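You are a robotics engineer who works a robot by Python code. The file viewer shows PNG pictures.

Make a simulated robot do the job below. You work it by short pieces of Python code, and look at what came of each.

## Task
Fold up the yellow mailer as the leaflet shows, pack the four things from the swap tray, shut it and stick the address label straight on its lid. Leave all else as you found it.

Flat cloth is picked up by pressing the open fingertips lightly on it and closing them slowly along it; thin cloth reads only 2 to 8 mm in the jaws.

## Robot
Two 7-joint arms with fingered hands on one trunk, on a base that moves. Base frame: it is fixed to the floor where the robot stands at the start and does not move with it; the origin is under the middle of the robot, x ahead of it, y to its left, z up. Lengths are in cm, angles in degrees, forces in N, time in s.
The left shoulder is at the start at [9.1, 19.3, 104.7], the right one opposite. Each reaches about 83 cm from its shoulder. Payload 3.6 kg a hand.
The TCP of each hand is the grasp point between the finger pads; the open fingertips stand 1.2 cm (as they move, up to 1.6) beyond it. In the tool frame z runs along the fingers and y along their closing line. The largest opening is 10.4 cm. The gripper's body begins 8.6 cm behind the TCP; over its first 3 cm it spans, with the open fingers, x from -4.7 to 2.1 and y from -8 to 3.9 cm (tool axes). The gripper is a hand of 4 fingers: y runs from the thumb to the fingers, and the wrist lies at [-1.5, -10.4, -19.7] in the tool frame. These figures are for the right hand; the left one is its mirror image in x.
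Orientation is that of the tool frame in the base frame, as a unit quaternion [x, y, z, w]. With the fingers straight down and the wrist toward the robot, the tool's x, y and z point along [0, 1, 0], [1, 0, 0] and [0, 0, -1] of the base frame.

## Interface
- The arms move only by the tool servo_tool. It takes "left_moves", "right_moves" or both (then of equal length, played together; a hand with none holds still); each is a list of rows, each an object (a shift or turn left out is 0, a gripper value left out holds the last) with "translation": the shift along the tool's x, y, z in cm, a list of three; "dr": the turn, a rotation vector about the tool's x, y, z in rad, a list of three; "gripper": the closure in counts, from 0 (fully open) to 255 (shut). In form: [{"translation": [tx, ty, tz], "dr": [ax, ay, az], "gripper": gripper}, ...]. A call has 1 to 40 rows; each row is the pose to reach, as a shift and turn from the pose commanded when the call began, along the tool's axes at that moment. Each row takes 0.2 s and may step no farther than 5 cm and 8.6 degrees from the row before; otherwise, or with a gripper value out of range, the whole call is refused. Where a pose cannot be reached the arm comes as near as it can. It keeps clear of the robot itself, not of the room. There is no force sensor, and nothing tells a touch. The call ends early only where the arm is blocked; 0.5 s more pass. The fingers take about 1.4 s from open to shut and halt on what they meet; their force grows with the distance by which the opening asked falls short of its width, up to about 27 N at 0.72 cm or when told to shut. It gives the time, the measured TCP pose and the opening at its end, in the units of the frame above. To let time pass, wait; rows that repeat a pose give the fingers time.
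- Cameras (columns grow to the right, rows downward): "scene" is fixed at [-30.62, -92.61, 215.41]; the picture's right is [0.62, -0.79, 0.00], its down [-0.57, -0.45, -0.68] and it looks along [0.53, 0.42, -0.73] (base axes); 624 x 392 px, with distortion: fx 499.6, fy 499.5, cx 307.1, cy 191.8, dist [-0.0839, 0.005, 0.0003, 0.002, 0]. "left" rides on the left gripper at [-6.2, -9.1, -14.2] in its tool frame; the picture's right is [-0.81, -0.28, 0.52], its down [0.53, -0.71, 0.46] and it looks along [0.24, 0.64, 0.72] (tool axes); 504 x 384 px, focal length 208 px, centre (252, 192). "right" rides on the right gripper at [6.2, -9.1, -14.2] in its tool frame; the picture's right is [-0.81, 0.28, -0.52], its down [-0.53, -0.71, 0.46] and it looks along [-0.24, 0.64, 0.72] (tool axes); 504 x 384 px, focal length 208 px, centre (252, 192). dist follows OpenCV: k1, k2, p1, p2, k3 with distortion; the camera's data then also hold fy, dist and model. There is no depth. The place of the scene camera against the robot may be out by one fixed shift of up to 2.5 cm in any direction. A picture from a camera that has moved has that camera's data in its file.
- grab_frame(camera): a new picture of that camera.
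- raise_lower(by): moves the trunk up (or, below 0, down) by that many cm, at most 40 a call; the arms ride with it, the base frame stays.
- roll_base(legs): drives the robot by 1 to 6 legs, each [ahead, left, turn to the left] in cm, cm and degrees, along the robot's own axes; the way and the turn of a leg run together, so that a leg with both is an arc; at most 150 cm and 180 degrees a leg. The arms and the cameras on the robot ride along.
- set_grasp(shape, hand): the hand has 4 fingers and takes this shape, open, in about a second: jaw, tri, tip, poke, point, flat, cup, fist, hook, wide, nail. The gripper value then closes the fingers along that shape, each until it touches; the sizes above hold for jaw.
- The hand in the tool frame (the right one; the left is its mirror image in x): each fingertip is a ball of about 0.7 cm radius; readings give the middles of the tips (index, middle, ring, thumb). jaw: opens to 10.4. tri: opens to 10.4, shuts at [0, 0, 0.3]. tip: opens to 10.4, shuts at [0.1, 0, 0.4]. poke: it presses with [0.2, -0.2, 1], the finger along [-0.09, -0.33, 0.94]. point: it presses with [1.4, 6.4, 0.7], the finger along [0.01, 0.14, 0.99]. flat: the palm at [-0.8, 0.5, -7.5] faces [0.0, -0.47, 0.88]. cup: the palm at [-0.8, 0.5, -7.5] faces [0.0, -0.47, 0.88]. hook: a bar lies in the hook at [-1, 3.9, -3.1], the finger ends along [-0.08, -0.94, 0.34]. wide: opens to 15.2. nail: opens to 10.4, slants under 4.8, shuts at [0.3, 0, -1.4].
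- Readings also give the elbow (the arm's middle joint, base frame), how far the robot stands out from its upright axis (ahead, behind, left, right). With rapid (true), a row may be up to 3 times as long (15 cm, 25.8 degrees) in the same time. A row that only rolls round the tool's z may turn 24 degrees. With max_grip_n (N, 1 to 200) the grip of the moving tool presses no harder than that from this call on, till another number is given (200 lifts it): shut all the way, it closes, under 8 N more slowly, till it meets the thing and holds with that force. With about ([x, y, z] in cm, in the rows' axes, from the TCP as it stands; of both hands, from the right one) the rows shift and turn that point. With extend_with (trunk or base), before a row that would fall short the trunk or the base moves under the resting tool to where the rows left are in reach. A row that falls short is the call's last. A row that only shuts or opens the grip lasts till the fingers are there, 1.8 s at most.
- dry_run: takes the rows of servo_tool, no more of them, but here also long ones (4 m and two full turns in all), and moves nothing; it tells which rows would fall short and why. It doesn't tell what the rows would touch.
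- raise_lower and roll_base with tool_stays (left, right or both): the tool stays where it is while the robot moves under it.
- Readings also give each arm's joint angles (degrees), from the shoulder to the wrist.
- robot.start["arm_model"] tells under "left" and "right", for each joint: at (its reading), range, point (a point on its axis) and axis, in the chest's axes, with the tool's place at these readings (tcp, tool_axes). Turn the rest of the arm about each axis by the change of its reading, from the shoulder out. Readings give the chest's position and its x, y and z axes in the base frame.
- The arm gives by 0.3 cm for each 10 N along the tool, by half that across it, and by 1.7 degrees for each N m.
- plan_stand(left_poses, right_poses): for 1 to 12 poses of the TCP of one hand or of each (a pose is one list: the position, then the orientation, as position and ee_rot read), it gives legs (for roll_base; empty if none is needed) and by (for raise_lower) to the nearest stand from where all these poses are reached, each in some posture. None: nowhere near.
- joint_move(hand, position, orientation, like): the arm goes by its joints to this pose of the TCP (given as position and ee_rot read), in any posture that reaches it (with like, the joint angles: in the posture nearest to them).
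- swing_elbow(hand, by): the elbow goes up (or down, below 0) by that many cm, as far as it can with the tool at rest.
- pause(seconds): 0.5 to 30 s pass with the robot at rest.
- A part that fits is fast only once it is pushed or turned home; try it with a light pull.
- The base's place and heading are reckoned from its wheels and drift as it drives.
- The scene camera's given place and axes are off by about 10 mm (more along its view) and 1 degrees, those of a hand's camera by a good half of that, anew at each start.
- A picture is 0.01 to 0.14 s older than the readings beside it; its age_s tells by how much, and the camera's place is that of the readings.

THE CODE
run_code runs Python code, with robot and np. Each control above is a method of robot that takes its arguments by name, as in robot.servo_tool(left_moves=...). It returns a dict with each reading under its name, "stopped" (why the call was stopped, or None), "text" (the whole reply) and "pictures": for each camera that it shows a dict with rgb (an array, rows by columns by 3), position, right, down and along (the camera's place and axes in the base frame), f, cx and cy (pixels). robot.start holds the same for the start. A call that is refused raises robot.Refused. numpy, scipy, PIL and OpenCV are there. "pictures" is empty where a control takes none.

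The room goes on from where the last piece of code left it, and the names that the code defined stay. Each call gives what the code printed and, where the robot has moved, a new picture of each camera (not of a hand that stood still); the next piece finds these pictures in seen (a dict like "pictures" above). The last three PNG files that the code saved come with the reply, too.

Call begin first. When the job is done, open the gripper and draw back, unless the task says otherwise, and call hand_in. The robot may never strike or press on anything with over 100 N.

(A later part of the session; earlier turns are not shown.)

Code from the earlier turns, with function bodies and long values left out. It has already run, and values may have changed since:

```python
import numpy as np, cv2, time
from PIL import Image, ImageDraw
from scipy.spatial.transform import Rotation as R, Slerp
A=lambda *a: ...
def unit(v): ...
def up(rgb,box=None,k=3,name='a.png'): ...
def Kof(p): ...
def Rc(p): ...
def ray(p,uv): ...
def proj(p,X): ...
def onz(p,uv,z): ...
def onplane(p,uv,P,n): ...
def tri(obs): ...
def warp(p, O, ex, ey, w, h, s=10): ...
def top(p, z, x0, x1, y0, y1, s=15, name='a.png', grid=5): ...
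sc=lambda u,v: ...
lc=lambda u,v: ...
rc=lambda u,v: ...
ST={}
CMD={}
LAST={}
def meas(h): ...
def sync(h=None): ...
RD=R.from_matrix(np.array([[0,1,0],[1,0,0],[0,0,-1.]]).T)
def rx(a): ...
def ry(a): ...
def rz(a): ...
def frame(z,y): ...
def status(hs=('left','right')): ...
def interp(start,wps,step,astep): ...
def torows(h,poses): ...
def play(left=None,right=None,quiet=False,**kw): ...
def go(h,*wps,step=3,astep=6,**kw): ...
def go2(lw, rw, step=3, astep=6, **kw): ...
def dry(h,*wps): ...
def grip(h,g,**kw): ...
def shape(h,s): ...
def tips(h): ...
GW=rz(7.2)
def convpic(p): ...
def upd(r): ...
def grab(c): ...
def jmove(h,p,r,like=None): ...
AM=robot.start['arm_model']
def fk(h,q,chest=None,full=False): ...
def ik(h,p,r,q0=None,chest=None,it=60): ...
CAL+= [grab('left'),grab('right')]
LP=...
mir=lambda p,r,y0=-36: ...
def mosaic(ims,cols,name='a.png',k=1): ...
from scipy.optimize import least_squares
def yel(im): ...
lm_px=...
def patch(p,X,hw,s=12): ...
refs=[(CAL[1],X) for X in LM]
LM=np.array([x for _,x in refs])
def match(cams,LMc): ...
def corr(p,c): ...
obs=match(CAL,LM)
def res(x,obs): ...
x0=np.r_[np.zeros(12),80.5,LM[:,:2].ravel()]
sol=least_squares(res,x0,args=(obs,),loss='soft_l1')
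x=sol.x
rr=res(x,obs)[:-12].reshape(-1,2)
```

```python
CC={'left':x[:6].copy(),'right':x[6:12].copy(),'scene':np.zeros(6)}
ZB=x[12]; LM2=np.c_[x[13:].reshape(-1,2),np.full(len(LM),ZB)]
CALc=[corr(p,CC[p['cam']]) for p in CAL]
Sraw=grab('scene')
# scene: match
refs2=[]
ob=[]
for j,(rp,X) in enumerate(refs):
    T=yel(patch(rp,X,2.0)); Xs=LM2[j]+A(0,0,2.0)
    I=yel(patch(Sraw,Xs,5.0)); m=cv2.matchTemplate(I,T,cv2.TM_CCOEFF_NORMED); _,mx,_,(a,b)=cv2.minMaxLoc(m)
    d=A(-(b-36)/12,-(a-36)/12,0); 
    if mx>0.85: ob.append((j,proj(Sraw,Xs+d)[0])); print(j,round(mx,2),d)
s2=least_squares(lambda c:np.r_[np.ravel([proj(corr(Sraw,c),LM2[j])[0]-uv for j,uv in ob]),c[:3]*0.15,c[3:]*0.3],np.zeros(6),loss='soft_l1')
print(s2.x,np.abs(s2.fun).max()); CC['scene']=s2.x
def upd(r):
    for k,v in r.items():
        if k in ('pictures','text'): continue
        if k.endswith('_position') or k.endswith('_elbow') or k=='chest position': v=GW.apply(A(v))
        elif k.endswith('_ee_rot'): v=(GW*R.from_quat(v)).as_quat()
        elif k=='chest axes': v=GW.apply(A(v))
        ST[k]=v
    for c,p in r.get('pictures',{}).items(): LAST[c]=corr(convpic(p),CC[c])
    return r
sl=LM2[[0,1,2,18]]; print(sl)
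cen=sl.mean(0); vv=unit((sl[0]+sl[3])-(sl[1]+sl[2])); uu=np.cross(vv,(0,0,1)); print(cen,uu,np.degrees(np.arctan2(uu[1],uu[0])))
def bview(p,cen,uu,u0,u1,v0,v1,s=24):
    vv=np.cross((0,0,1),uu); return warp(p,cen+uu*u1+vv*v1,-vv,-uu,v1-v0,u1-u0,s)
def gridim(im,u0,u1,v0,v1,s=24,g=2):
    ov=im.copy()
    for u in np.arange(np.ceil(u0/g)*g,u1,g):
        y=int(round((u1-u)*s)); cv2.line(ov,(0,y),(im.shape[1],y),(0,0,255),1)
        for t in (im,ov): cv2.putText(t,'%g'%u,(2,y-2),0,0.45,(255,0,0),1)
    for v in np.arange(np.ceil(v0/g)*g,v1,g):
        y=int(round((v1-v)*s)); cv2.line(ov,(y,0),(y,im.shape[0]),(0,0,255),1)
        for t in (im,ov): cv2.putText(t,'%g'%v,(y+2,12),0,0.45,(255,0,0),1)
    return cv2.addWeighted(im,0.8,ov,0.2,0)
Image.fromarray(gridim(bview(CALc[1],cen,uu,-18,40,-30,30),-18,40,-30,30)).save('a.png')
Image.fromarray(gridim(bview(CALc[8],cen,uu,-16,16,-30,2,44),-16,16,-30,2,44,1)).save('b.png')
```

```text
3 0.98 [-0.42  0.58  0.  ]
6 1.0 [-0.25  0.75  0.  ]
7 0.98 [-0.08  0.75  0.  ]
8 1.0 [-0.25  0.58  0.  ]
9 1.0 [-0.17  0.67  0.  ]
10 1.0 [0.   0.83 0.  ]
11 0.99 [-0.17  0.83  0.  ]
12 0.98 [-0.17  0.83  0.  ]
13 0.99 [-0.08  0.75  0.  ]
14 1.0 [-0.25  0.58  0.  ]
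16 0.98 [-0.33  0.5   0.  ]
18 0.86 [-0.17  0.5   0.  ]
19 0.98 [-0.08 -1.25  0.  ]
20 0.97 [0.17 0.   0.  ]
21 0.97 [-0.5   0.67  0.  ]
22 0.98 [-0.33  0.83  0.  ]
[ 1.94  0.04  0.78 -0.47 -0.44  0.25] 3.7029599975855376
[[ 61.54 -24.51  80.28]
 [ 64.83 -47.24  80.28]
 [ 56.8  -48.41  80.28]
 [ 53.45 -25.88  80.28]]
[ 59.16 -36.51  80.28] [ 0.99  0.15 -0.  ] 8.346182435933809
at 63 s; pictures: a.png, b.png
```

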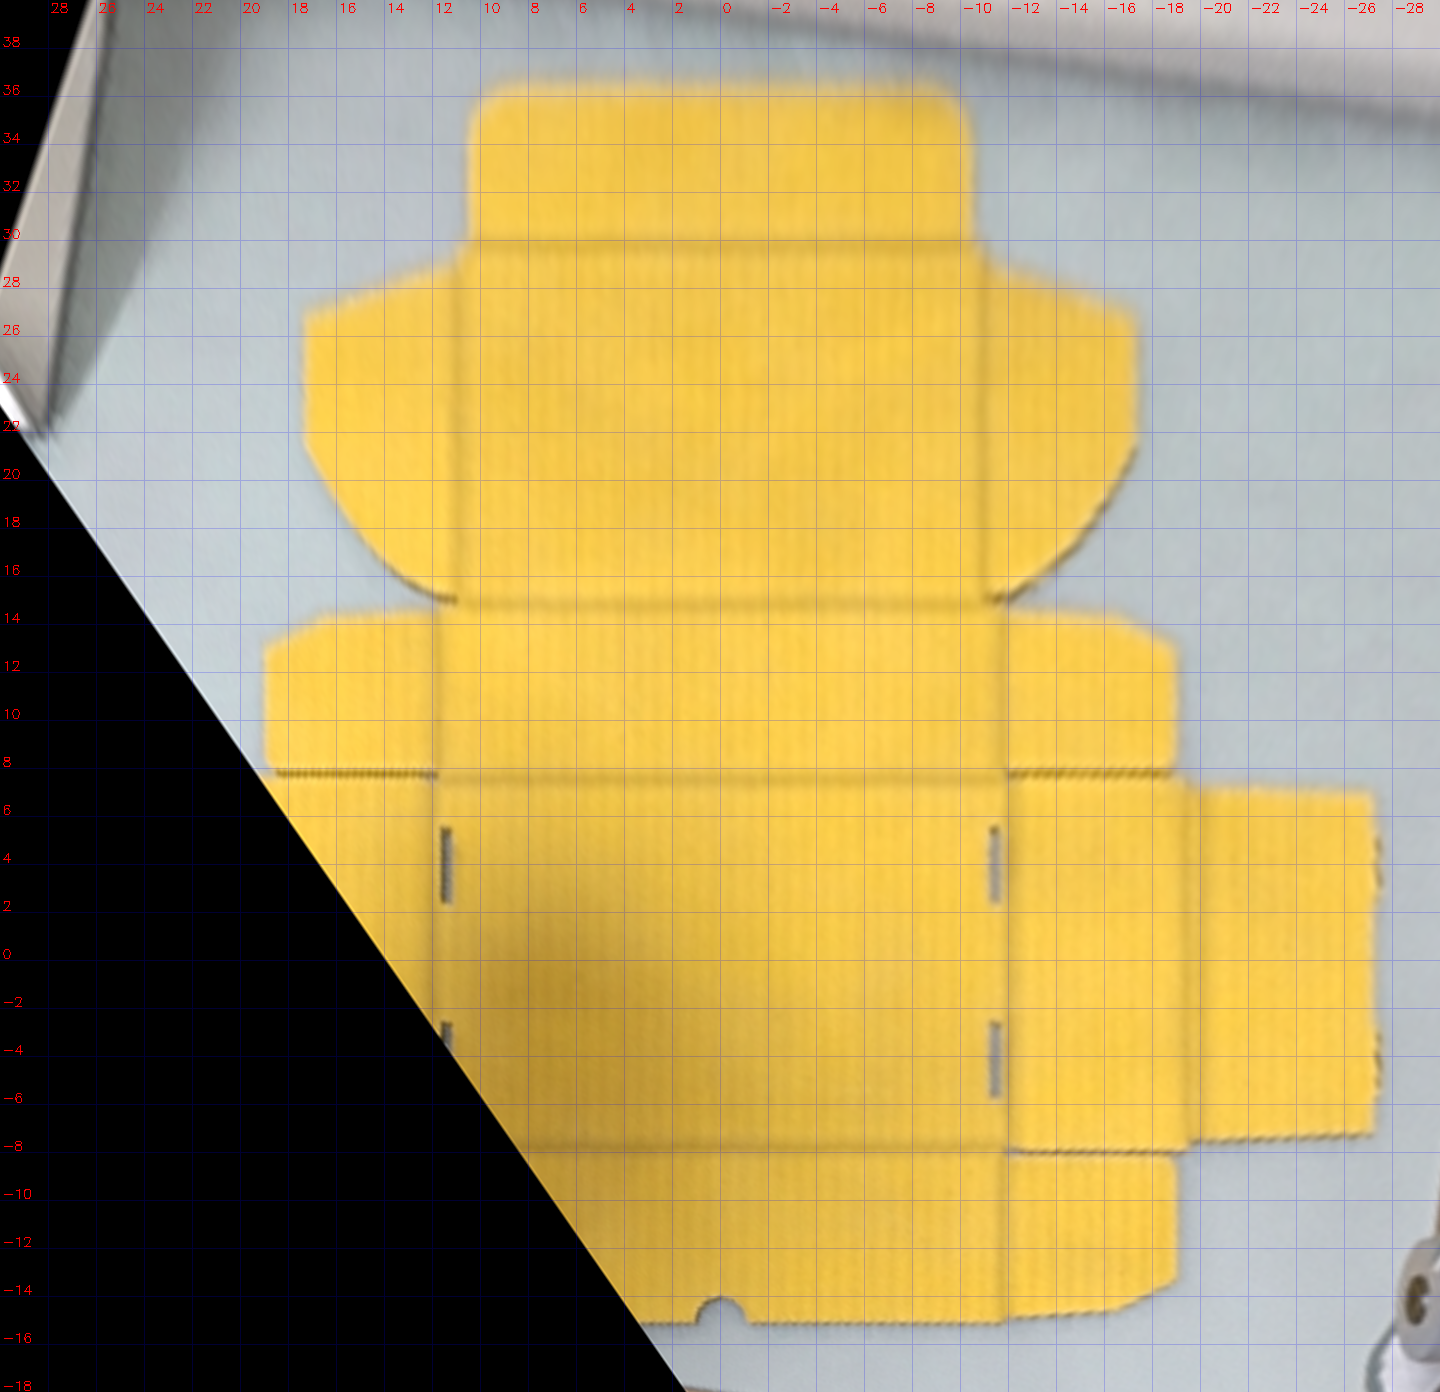

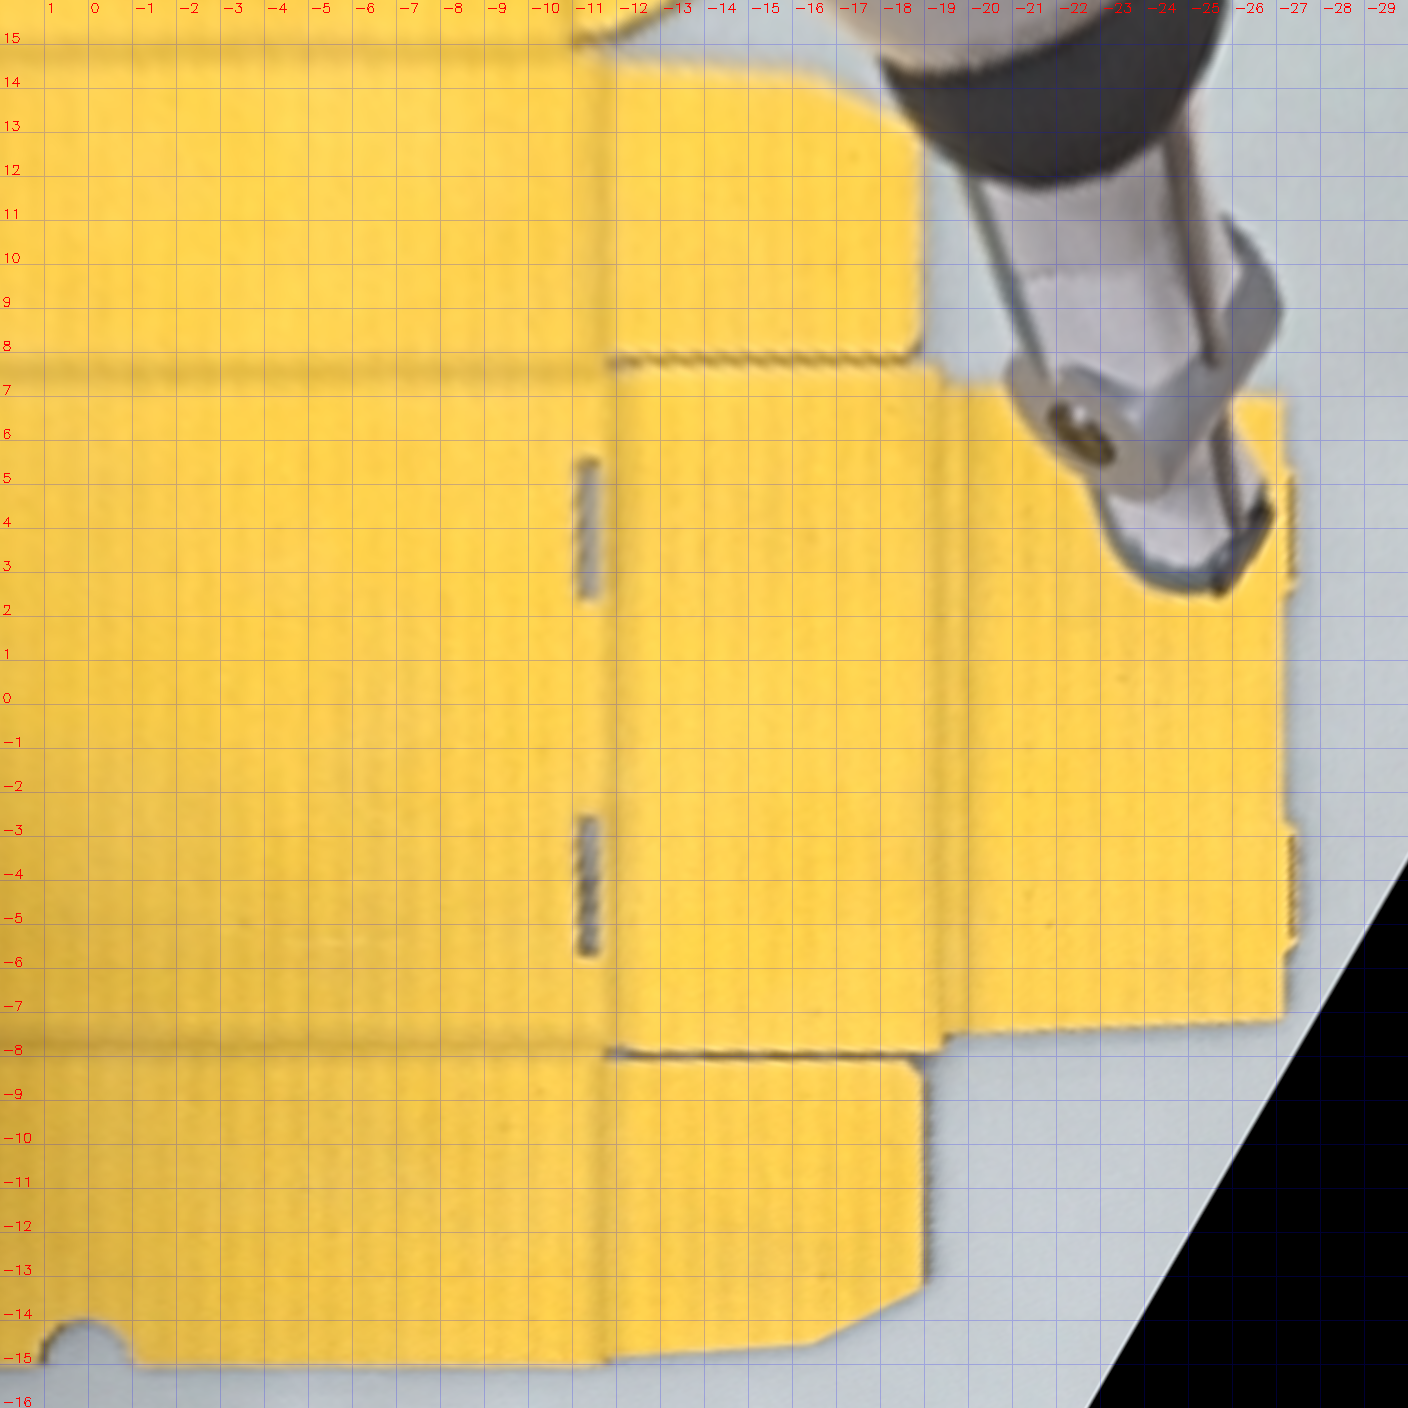

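```python
shape('left','fist')
go2([((62,-14,94),ry(-10)*rz(-50)*RD)],[((52,-37,99),RD)])
HS={}
def handview(p,h,s=36):
    P,r=meas(h); ex=r.apply((0,1,0)); ez=r.apply((0,0,1))
    return gridim(warp(p,P+ex*10-ez*15,-ex,ez,20,18,s),-3,15,-10,10,s,2)
ims=[]
for sh,g in [('nail',0),('nail',150),('nail',215),('nail',255),('jaw',255),('poke',0)]:
    if ST['right_shape']!=sh: shape('right',sh)
    if g: grip('right',g,quiet=True)
    p=grab('left'); HS[sh,g]=p; print(sh,g,ST['right_gripper_width'],ST['right_fingertips'])
    ims.append(handview(p,'right',26))
mosaic(ims,3)
```

```text
left pos [ 62.15 -13.8   94.08] err [0.15 0.2  0.08] roterr [-0.16  0.04  0.09] w 0.01 q [94.2, 51.0, -53.9, 87.8, 82.7, -61.1, -24.7]
right pos [ 51.5  -39.74  99.56] err [-0.5  -2.74  0.56] roterr [-0.09  0.08  0.07] w 10.43 q [-47.8, 146.5, 86.2, 116.8, 63.6, -84.3, 85.7]
t 68.9 stopped None
nail 0 10.43 [[-0.05, 5.72, 0.17], [-0.89, -0.35, -4.68], [-2.47, -0.69, -5.54], [-0.03, -6.06, 0.19]]
nail 150 4.29 [[0.13, 2.82, -1.45], [-0.89, -0.35, -4.68], [-2.48, -0.71, -5.59], [0.11, -2.88, -1.46]]
nail 215 1.58 [[0.35, 1.29, -1.34], [-0.86, -0.32, -4.63], [-2.48, -0.71, -5.59], [0.29, -1.55, -1.56]]
nail 255 0.0 [[0.33, 0.4, -1.38], [-0.93, -0.34, -4.76], [-2.49, -0.67, -5.42], [0.22, -0.71, -1.48]]
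jaw 255 1.52 [[0.6, 4.36, 0.43], [-1.1, 0.23, 0.37], [-2.76, 0.33, 0.02], [0.16, -0.41, 0.37]]
poke 0 0.01 [[0.29, 0.67, 0.5], [-0.88, -0.29, -4.37], [-2.49, -0.7, -4.84], [1.01, -0.01, -3.82]]
at 82 s; pictures: scene, right, left, a.png
```

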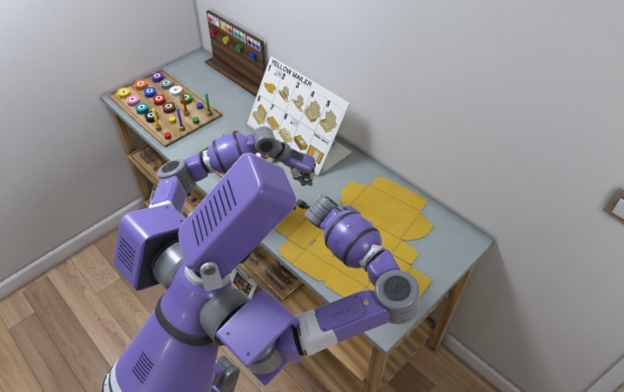

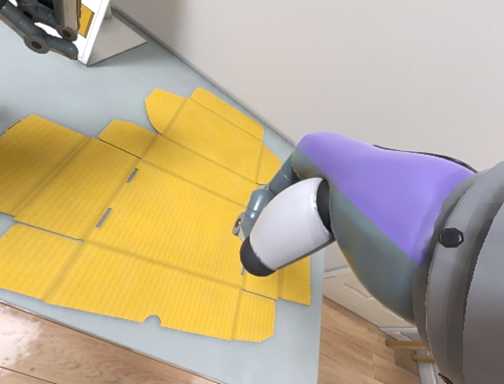

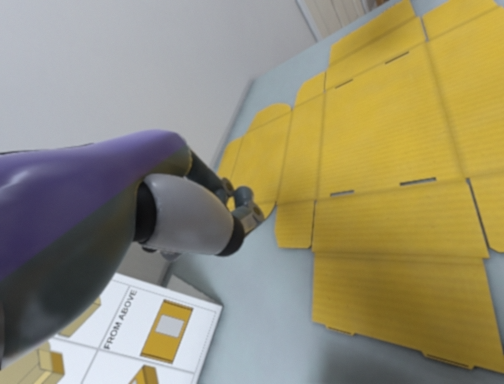

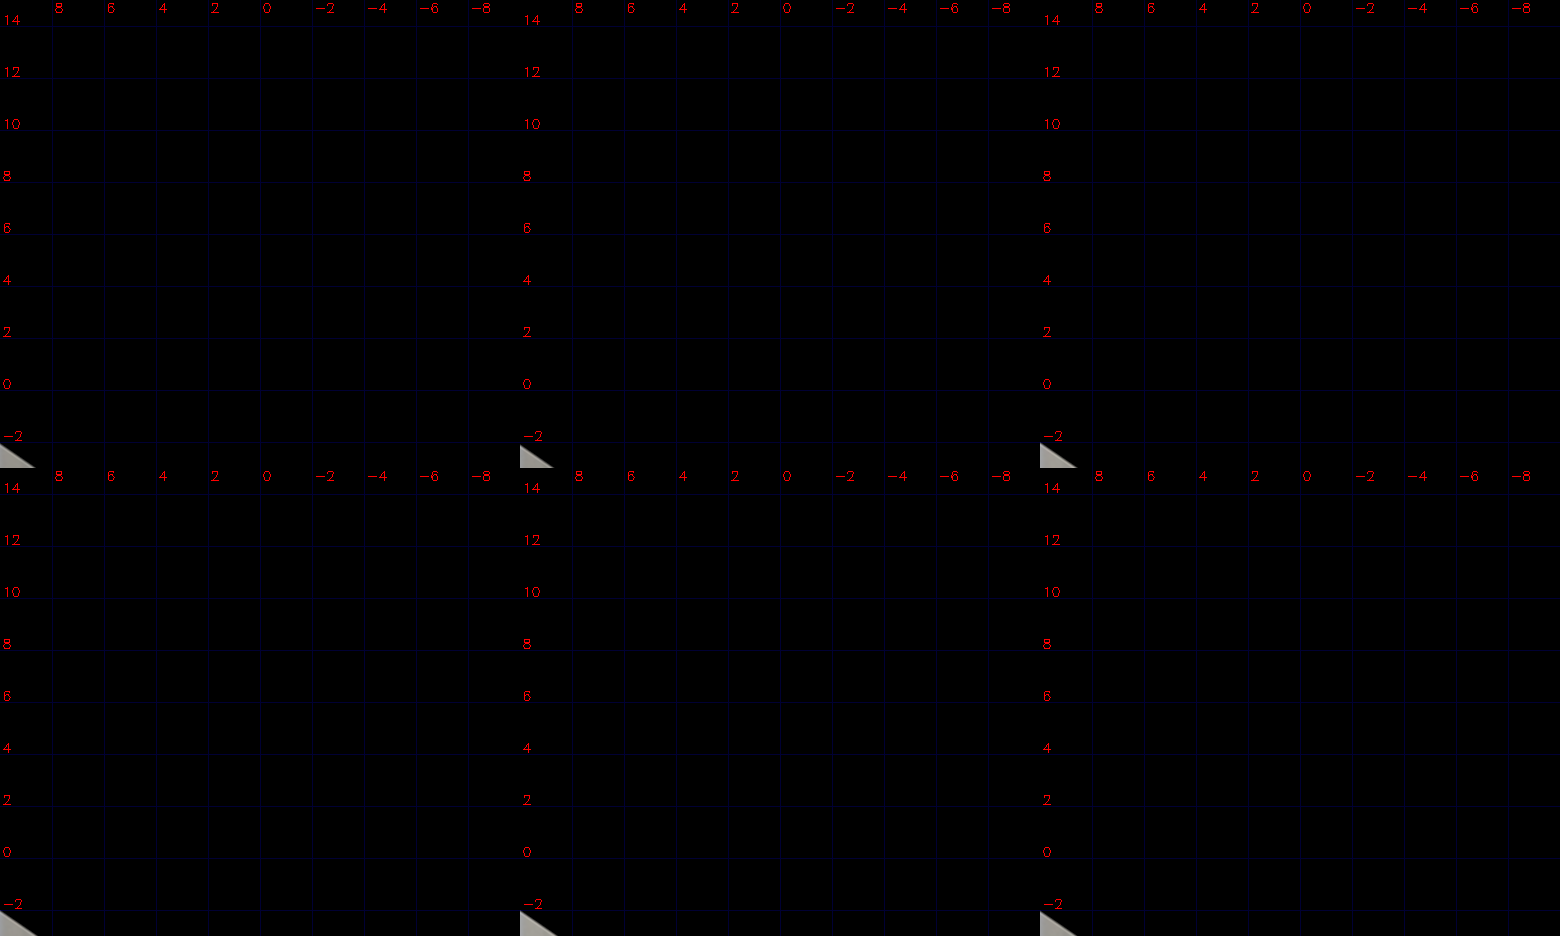

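```python
print(meas('right')[0],CMD['right'][0])
go('right',((48,-60,112),RD))
print(ik('right',(48,-62,110),RD,q0=[110,60,-60,120,70,-90,58]))
try:
    o=jmove('right',(48,-62,110),RD,like=[110,60,-60,120,70,-90,58]); print(o['text'])
except robot.Refused as e: print(e)
```

```text
[ 51.48 -39.73  99.58] [ 52. -37.  99.]
right pos [ 47.27 -62.88 112.83] err [-0.73 -2.88  0.83] roterr [-0.   -0.    0.07] w 0.01 q [-36.0, 108.4, 99.3, 118.5, 85.0, -89.4, 47.0]
t 83.9 stopped None
(array([125.64,  70.34, -65.23, 121.19,  78.7 , -91.15,  48.79]), np.float64(1.4210854715202004e-14), np.float64(5.45203269723268e-14))
right pos [ 47.99 -62.   109.95] err [-0.01 -0.   -0.05] roterr [ 0.24  0.1  -0.18] w 0.01 q [-67.4, 112.6, 129.9, 121.2, 75.6, -96.4, 47.8]
t 88.9 stopped None
time: 88.9
left_position: [59.93, -21.5, 94.03]
left_ee_rot: [0.955, 0.283, 0.08, 0.035]
left_gripper_width: 0.01
left_shape: fist
left_fingertips: [[-0.46, -0.63, -5.69], [1.06, -0.72, -5.7], [2.41, -0.96, -6.35], [-1.97, 1.79, -2.01]]
left_joint angles: [93.7, 51.1, -54.7, 87.6, 82.7, -60.2, -24.6]
left_elbow: [27.92, 3.04, 106.55]
right_position: [39.84, -67.53, 109.95]
right_ee_rot: [0.751, 0.66, 0.001, -0.002]
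right_gripper_width: 0.01
right_shape: poke
right_fingertips: [[0.21, 0.13, 0.33], [-0.98, -0.36, -4.68], [-2.55, -0.69, -5.51], [0.59, -0.31, -4.1]]
right_joint angles: [-67.4, 112.6, 129.9, 121.2, 75.6, -96.4, 47.8]
right_elbow: [11.37, -84.86, 114.97]
trunk travel left (down, up): [-37.8, 15.8]
robot x, y, heading: [-4.08, -35.62, -6.6]
stands out: [66.3, 26.4, 49.6, 54.7]
chest position: [1.28, -36.09, 115.71]
chest axes: [[0.862, -0.1035, -0.4962], [0.1193, 0.9929, 0.0], [0.4927, -0.0592, 0.8682]]
at 89 s; pictures: scene, right
```

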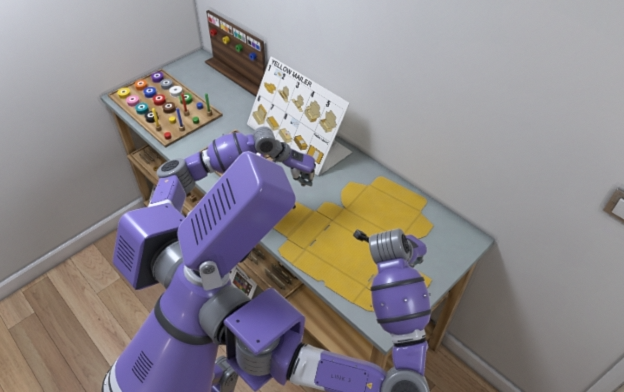

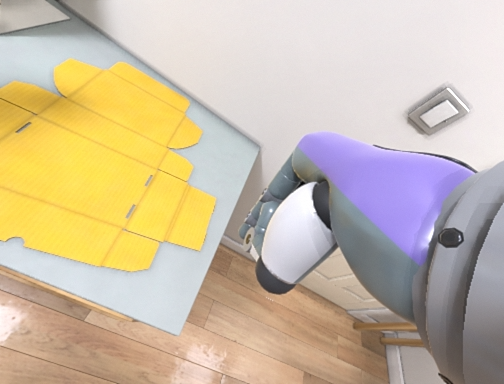

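```python
def play(left=None,right=None,quiet=False,**kw):
    seq={h:list(s) for h,s in (('left',left),('right',right)) if s}
    n=max(len(s) for s in seq.values())
    for h,s in seq.items():
        while len(s)<n: s.append((s[-1][0],s[-1][1],None))
    for i in range(0,n,40):
        r=upd(robot.servo_tool(**{h+'_moves':torows(h,s[i:i+40]) for h,s in seq.items()},**kw))
        for h,s in seq.items(): CMD[h]=(s[i:i+40][-1][0],s[i:i+40][-1][1])
        extra=[l for l in r['text'].split('\n') if l.split(':')[0] not in r and l.strip()]
        if extra: print('MSG:',extra)
        if r['stopped']:
            print('STOPPED:',r['stopped']); status(tuple(seq))
            for h in seq: sync(h)
            return False
        if any('short' in l or 'reach' in l for l in extra):
            status(tuple(seq))
            for h in seq: sync(h)
            return False
    if not quiet: status(tuple(seq))
    return True
q,_,_=ik('right',(46,-70,112),RD,q0=[110,60,-60,120,70,-90,58]); print(q)
try:
    o=jmove('right',(46,-70,112),RD,like=q)
except robot.Refused as e: print(e)
```

```text
[118.11  80.53 -53.65 116.35  83.7  -91.03  34.09]
right pos [ 46.03 -69.97 112.13] err [0.03 0.03 0.13] roterr [-0.07 -0.25 -0.09] w 0.01 q [111.5, 79.9, -47.0, 116.6, 82.6, -91.8, 34.1]
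t 95.1 stopped None
at 95 s; pictures: scene, right
```

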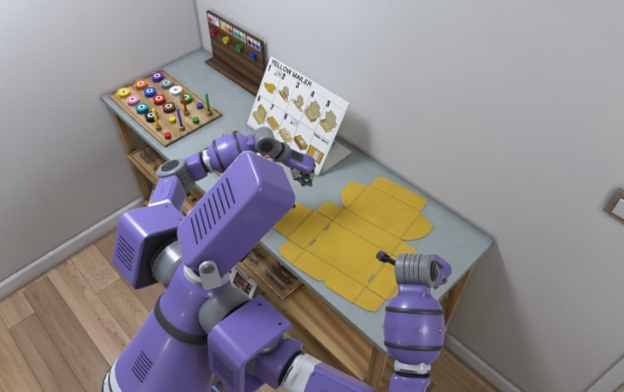

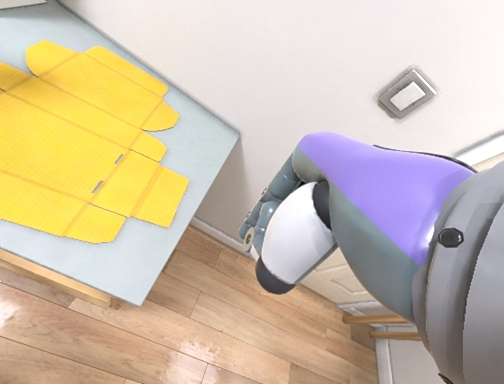

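```python
CAMT={'right':(A(6.2,-9.1,-14.2),np.array([[-0.81,0.28,-0.52],[-0.53,-0.71,0.46],[-0.24,0.64,0.72]])),
      'left':(A(-6.2,-9.1,-14.2),np.array([[-0.81,-0.28,0.52],[0.53,-0.71,0.46],[0.24,0.64,0.72]]))}
def margin(h,q):
    rg=A(AM[h]['range']); return np.min(np.minimum(q-rg[:,0],rg[:,1]-q))
def lookat(h,C,T,px=None,show=True,zmin=86):
    if px is None: px=(130,170) if h=='right' else (374,170)
    c,M=CAMT[h]; d=unit(M.T@A((px[0]-252)/208.3,(px[1]-192)/208.3,1)); D=unit(A(T)-A(C))
    r0=R.align_vectors([D],[d])[0]; out=[]
    for a in range(0,360,15):
        r=R.from_rotvec(D*np.radians(a))*r0; p=A(C)-r.apply(c)
        if p[2]<zmin: continue
        q,e,ea=ik(h,p,r,it=30)
        if e<0.1 and ea<0.5: out.append((np.degrees((r*CMD[h][1].inv()).magnitude())-2*min(25,margin(h,q)),p,r,q))
    out.sort(key=lambda o:o[0])
    if show:
        for o in out[:3]: print(round(o[0]),o[1],o[2].as_matrix()[:,2],o[2].as_matrix()[:,1],o[3])
    return out[0][1],out[0][2]
go('left',((60,-26,96),RD))
p,r=lookat('right',(58,-50,103),(60,-26,101))
```

```text
left pos [ 60.12 -25.97  96.09] err [0.12 0.03 0.09] roterr [ 0.25 -0.07 -0.02] w 0.01 q [99.5, 32.1, -61.9, 99.8, 43.7, -89.1, 55.4]
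t 97.3 stopped None
19 [ 65.52 -36.55  93.76] [-0.22  0.82 -0.52] [0.84 0.44 0.33] [ 82.7   16.37 -30.96  50.04 106.65 -61.14 -22.97]
20 [ 63.22 -36.47  92.39] [-0.33  0.84 -0.43] [0.9  0.41 0.11] [ 80.13  18.96 -33.93  54.9  106.09 -61.55  -6.29]
21 [ 67.39 -36.55  95.67] [-0.1   0.81 -0.58] [0.71 0.46 0.52] [ 84.98  14.33 -27.95  46.73 107.66 -61.16 -39.02]
at 97 s; pictures: scene, left
```

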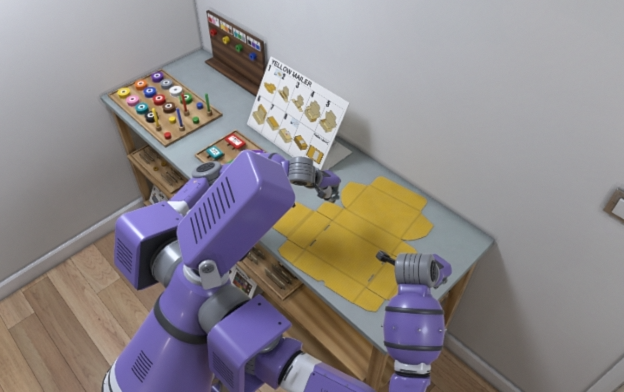

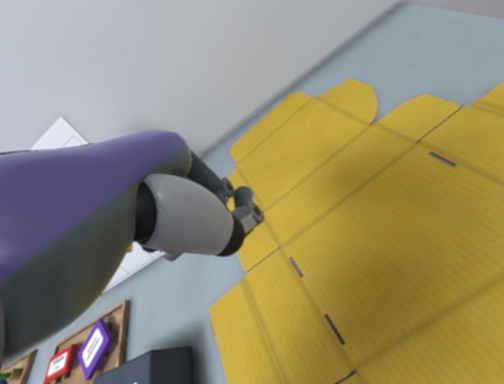

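```python
shape('right','fist')
go('right',((60,-50,100),rx(30)*RD),(p,r))
ims=[]
for sh,g in [('nail',0),('nail',150),('nail',215),('jaw',0),('jaw',245),('poke',0),('point',0),('flat',0),('hook',0),('wide',0),('tip',245),('cup',0)]:
    if ST['left_shape']!=sh: shape('left',sh); robot.pause(seconds=0.5)
    if g: grip('left',g,quiet=True)
    pc=grab('right'); HS[sh,g]=pc; print(sh,g,ST['left_gripper_width'],ST['left_fingertips'])
    ims.append(handview(pc,'left',26))
mosaic(ims[:6],3,'a.png');mosaic(ims[6:],3,'b.png')
```

```text
right pos [ 65.27 -36.67  93.95] err [-0.25 -0.12  0.19] roterr [0.18 0.21 0.29] w 0.01 q [84.5, 19.6, -38.2, 51.4, 114.1, -58.4, -23.2]
t 103.0 stopped None
nail 0 9.6 [[-0.18, 5.32, 0.41], [0.92, -0.35, -4.78], [2.47, -0.63, -5.5], [-0.17, -5.58, 0.26]]
nail 150 4.27 [[-0.14, 2.81, -1.42], [0.81, -0.42, -4.68], [2.47, -0.63, -5.5], [-0.25, -2.88, -1.46]]
nail 215 1.61 [[-0.3, 1.53, -1.34], [0.88, -0.4, -4.78], [2.47, -0.63, -5.5], [-0.13, -1.64, -1.63]]
jaw 0 9.5 [[-0.53, 5.61, 0.35], [1.22, 5.31, 0.47], [2.87, 5.5, 0.14], [-0.18, -5.65, 0.27]]
jaw 245 0.59 [[-0.59, 0.86, 0.31], [1.05, 0.78, 0.3], [2.65, 0.97, 0.0], [-0.06, -0.78, 0.18]]
poke 0 0.0 [[-0.03, 0.75, 0.55], [0.93, -0.24, -4.21], [2.48, -0.6, -5.2], [-3.58, 3.92, -2.99]]
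point 0 0.0 [[-1.37, 6.63, -0.21], [1.02, -0.72, -5.54], [2.44, -1.01, -6.03], [-1.78, 3.34, -2.72]]
flat 0 9.61 [[-1.16, 9.41, -2.27], [1.2, 10.32, -1.62], [3.23, 9.26, -1.76], [-4.16, 5.59, -4.66]]
hook 0 4.01 [[-0.79, 3.27, -1.64], [1.03, 3.79, -0.91], [2.91, 3.37, -1.4], [-4.78, 4.98, -4.35]]
wide 0 12.77 [[-0.62, 8.17, -1.48], [1.02, 8.16, -1.36], [2.8, 7.86, -1.61], [-0.76, -7.82, -1.03]]
tip 245 0.39 [[-0.2, 0.57, 0.26], [0.86, -0.36, -4.7], [2.53, -0.66, -5.6], [0.07, -0.98, 0.29]]
cup 0 5.45 [[-1.6, 9.48, -2.34], [0.93, 10.59, -1.88], [3.77, 9.39, -2.03], [-5.53, 3.78, -3.53]]
at 126 s; pictures: scene, right, left, a.png, b.png
```

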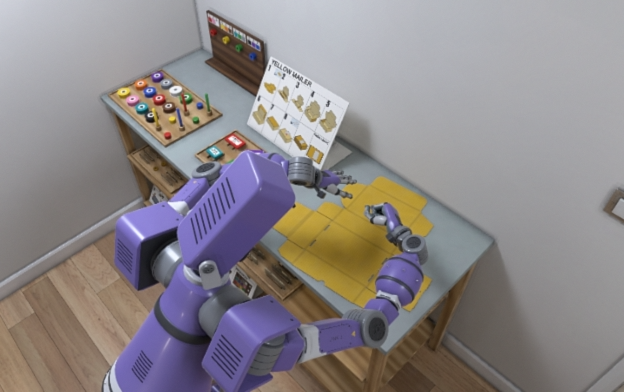

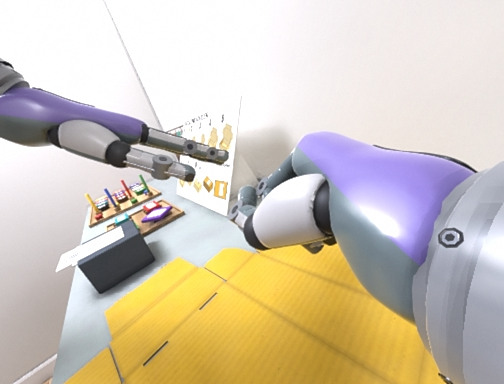

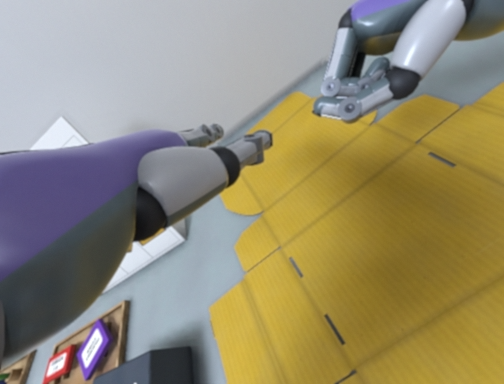

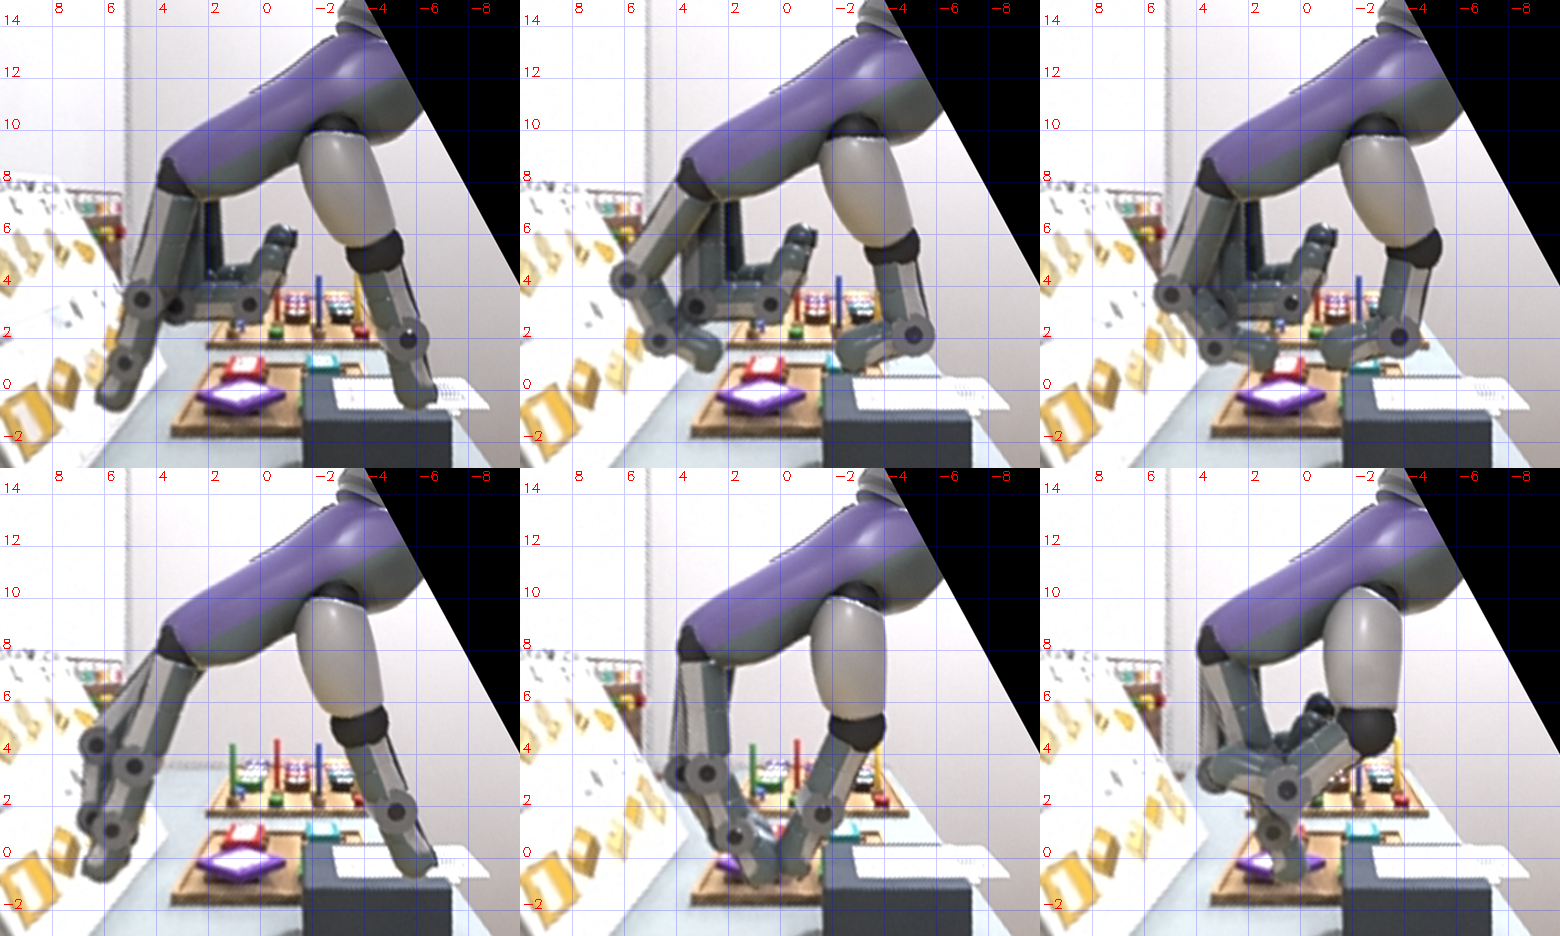

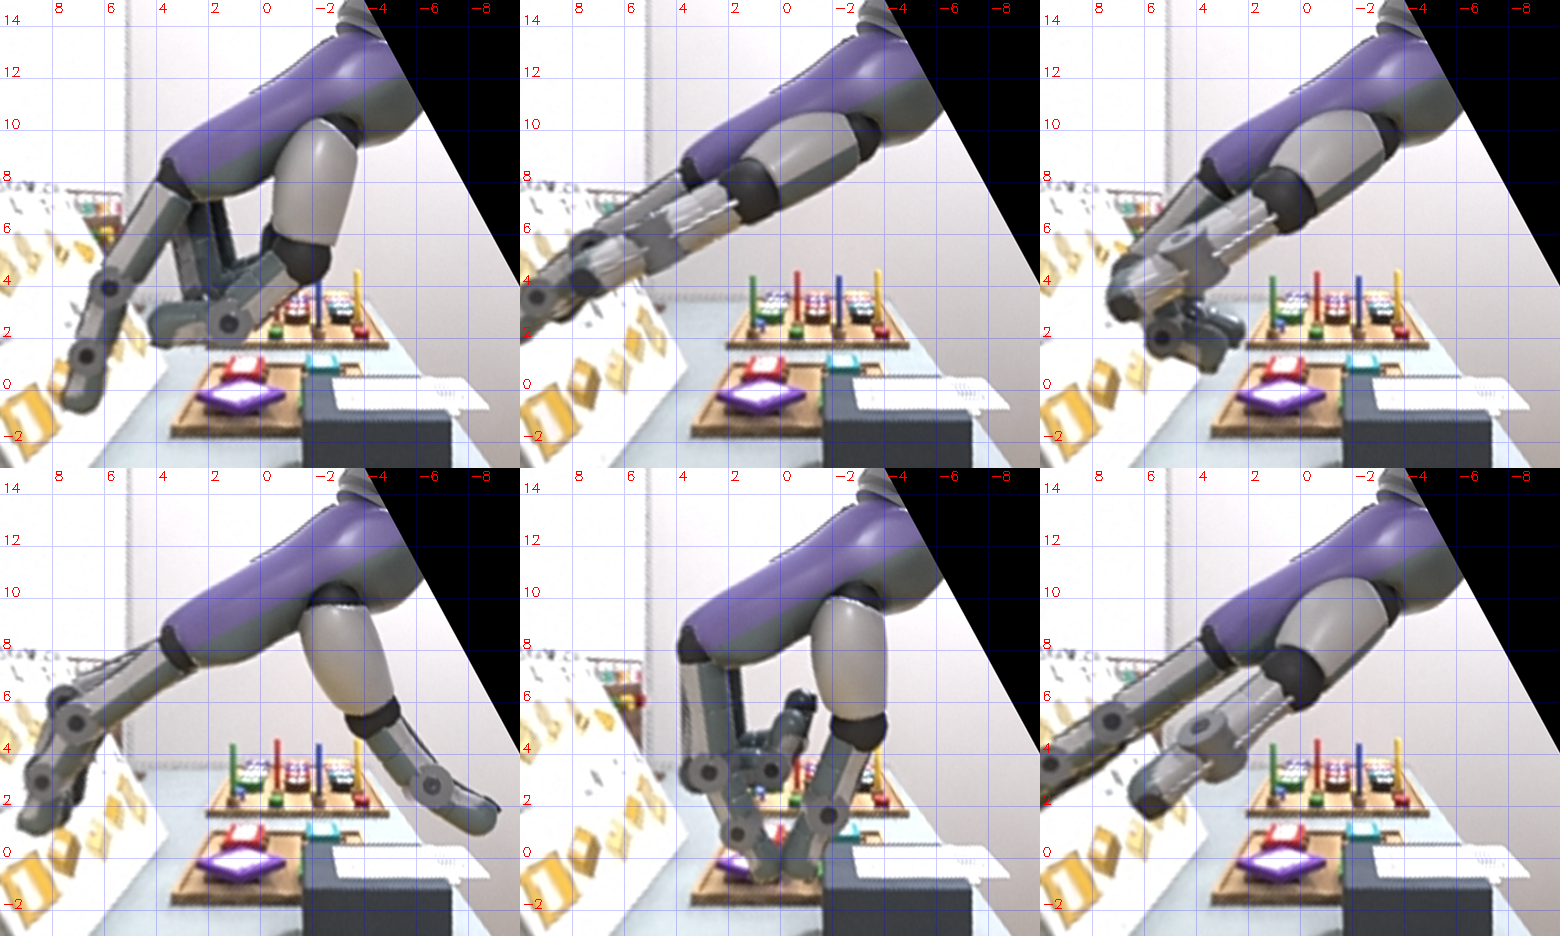

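```python
BOX={'c':A(59.06,-36.52,80.28),'a':8.35}
def B(u,v,w=0,box=None):
    b=box or BOX; return b['c']+rz(b['a']).apply((u,v,w))
def RB(box=None): return rz((box or BOX)['a'])
go('right',((60,-50,98),rx(30)*RD),(B(0,-15.7,9),RB()*RD))
shape('left','jaw');shape('right','jaw')
go2([(B(0,15.7,9),RB()*RD,130),(B(0,15.7,2.2),None,130)],[(B(0,-15.7,9),RB()*RD,130),(B(0,-15.7,2.2),None,130)],step=2)
upd(robot.pause(seconds=0.5))
for w in (1.6,1.3,1.1,0.9):
    go2([(B(0,15.7,w),None)],[(B(0,-15.7,w),None)],quiet=True)
    print(w,[ (meas(h)[0]-CMD[h][0],tips(h)[:,2]) for h in ('left','right')])
```

```text
right pos [ 61.1  -52.25  89.3 ] err [-0.24 -0.2   0.02] roterr [-0.32 -0.04 -0.02] w 0.01 q [97.4, 45.2, -70.1, 97.5, 49.9, -68.3, 44.6]
t 128.9 stopped None
left pos [ 56.81 -20.93  82.41] err [ 0.03  0.05 -0.07] roterr [ 0.18 -0.14  0.15] w 5.07 q [83.2, 40.0, -66.1, 104.6, 29.5, -80.2, 66.9]
right pos [ 61.43 -52.3   82.56] err [ 0.09 -0.25  0.08] roterr [-0.32 -0.04 -0.02] w 5.06 q [91.7, 43.6, -73.4, 92.8, 44.3, -60.2, 46.1]
t 133.1 stopped None
1.6 [(array([ 0.08,  0.11, -0.02]), array([81.43, 81.47, 81.91, 81.54])), (array([-0.11, -0.19,  0.1 ]), array([81.57, 81.54, 82.01, 81.71]))]
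1.3 [(array([0.18, 0.05, 0.05]), array([81.19, 81.24, 81.68, 81.32])), (array([ 0.09, -0.03, -0.05]), array([81.12, 81.1 , 81.56, 81.25]))]
1.1 [(array([ 0.16,  0.1 , -0.03]), array([80.92, 80.96, 81.4 , 81.03])), (array([-0.04, -0.18,  0.13]), array([81.1 , 81.08, 81.55, 81.23]))]
0.9 [(array([0.12, 0.1 , 0.16]), array([80.91, 80.96, 81.39, 81.02])), (array([-0.09, -0.15,  0.31]), array([81.13, 81.07, 81.53, 81.21]))]
at 136 s; pictures: scene, right, left
```

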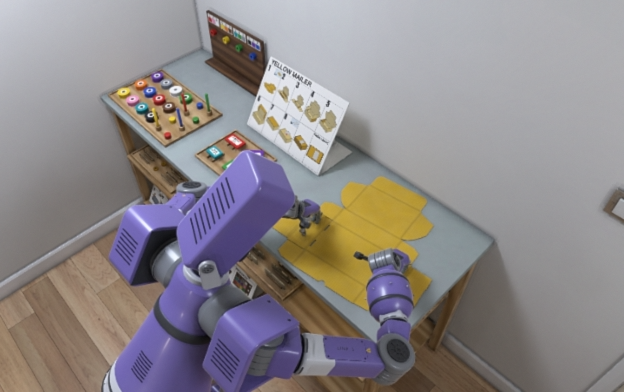

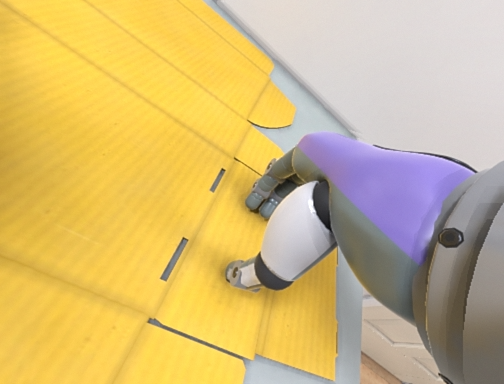

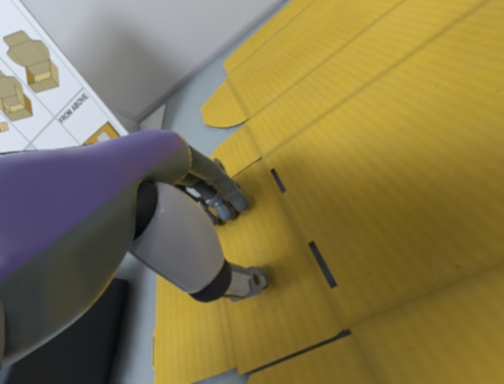

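```python
def drag(c1,a1,step=1.0,hands=('left','right')):
    c0=BOX['c'].copy();a0=BOX['a'];c1=A(c1[0],c1[1],c0[2])
    n=max(2,int(np.ceil(max(np.linalg.norm(c1-c0),abs(a1-a0)*0.3)/step)));seq={}
    for h in hands:
        p,r=CMD[h]; seq[h]=[]
        for i in range(1,n+1):
            d=rz((a1-a0)*i/n); seq[h].append((c0+(c1-c0)*i/n+d.apply(p-c0),d*r))
    ok=play(**seq); BOX['c']=c1;BOX['a']=a1; return ok
go2([(B(0,15.7,0.92),None)],[(B(0,-15.7,1.04),None)],quiet=True)
drag((49.5,-42),0)
print([ (meas(h)[0]-CMD[h][0],tips(h)[:,2]) for h in ('left','right')])
go2([(CMD['left'][0]+A(0,0,8),None)],[(CMD['right'][0]+A(0,0,8),None)])
pl=grab('left');pr=grab('right')
mosaic([top(pl,ZB,30,90,-72,-12,12,None),top(pr,ZB,30,90,-72,-12,12,None)],2)
```

```text
left pos [ 49.95 -26.34  81.54] err [ 0.45 -0.04  0.34] roterr [ 0.03 -0.49 -0.02] w 4.99 q [79.8, 39.8, -71.2, 118.0, 24.5, -83.8, 71.1]
right pos [ 49.68 -57.79  81.49] err [ 0.18 -0.09  0.17] roterr [ 0.17 -0.15 -0.18] w 5.18 q [80.7, 63.1, -72.3, 120.6, 33.0, -65.2, 65.9]
t 139.2 stopped None
[(array([ 0.45, -0.04,  0.34]), array([81.16, 81.15, 81.59, 81.22])), (array([ 0.18, -0.09,  0.17]), array([81.  , 81.12, 81.52, 81.2 ]))]
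left pos [ 49.79 -26.49  88.99] err [ 0.29 -0.19 -0.21] roterr [ 0.18 -0.31  0.07] w 5.16 q [87.0, 39.5, -65.9, 123.3, 34.1, -93.4, 69.6]
right pos [ 49.46 -57.79  89.38] err [-0.04 -0.09  0.06] roterr [ 0.09 -0.08 -0.18] w 5.12 q [88.0, 65.6, -66.1, 126.3, 44.7, -74.2, 61.9]
t 140.4 stopped None
at 140 s; pictures: scene, right, left, a.png
```

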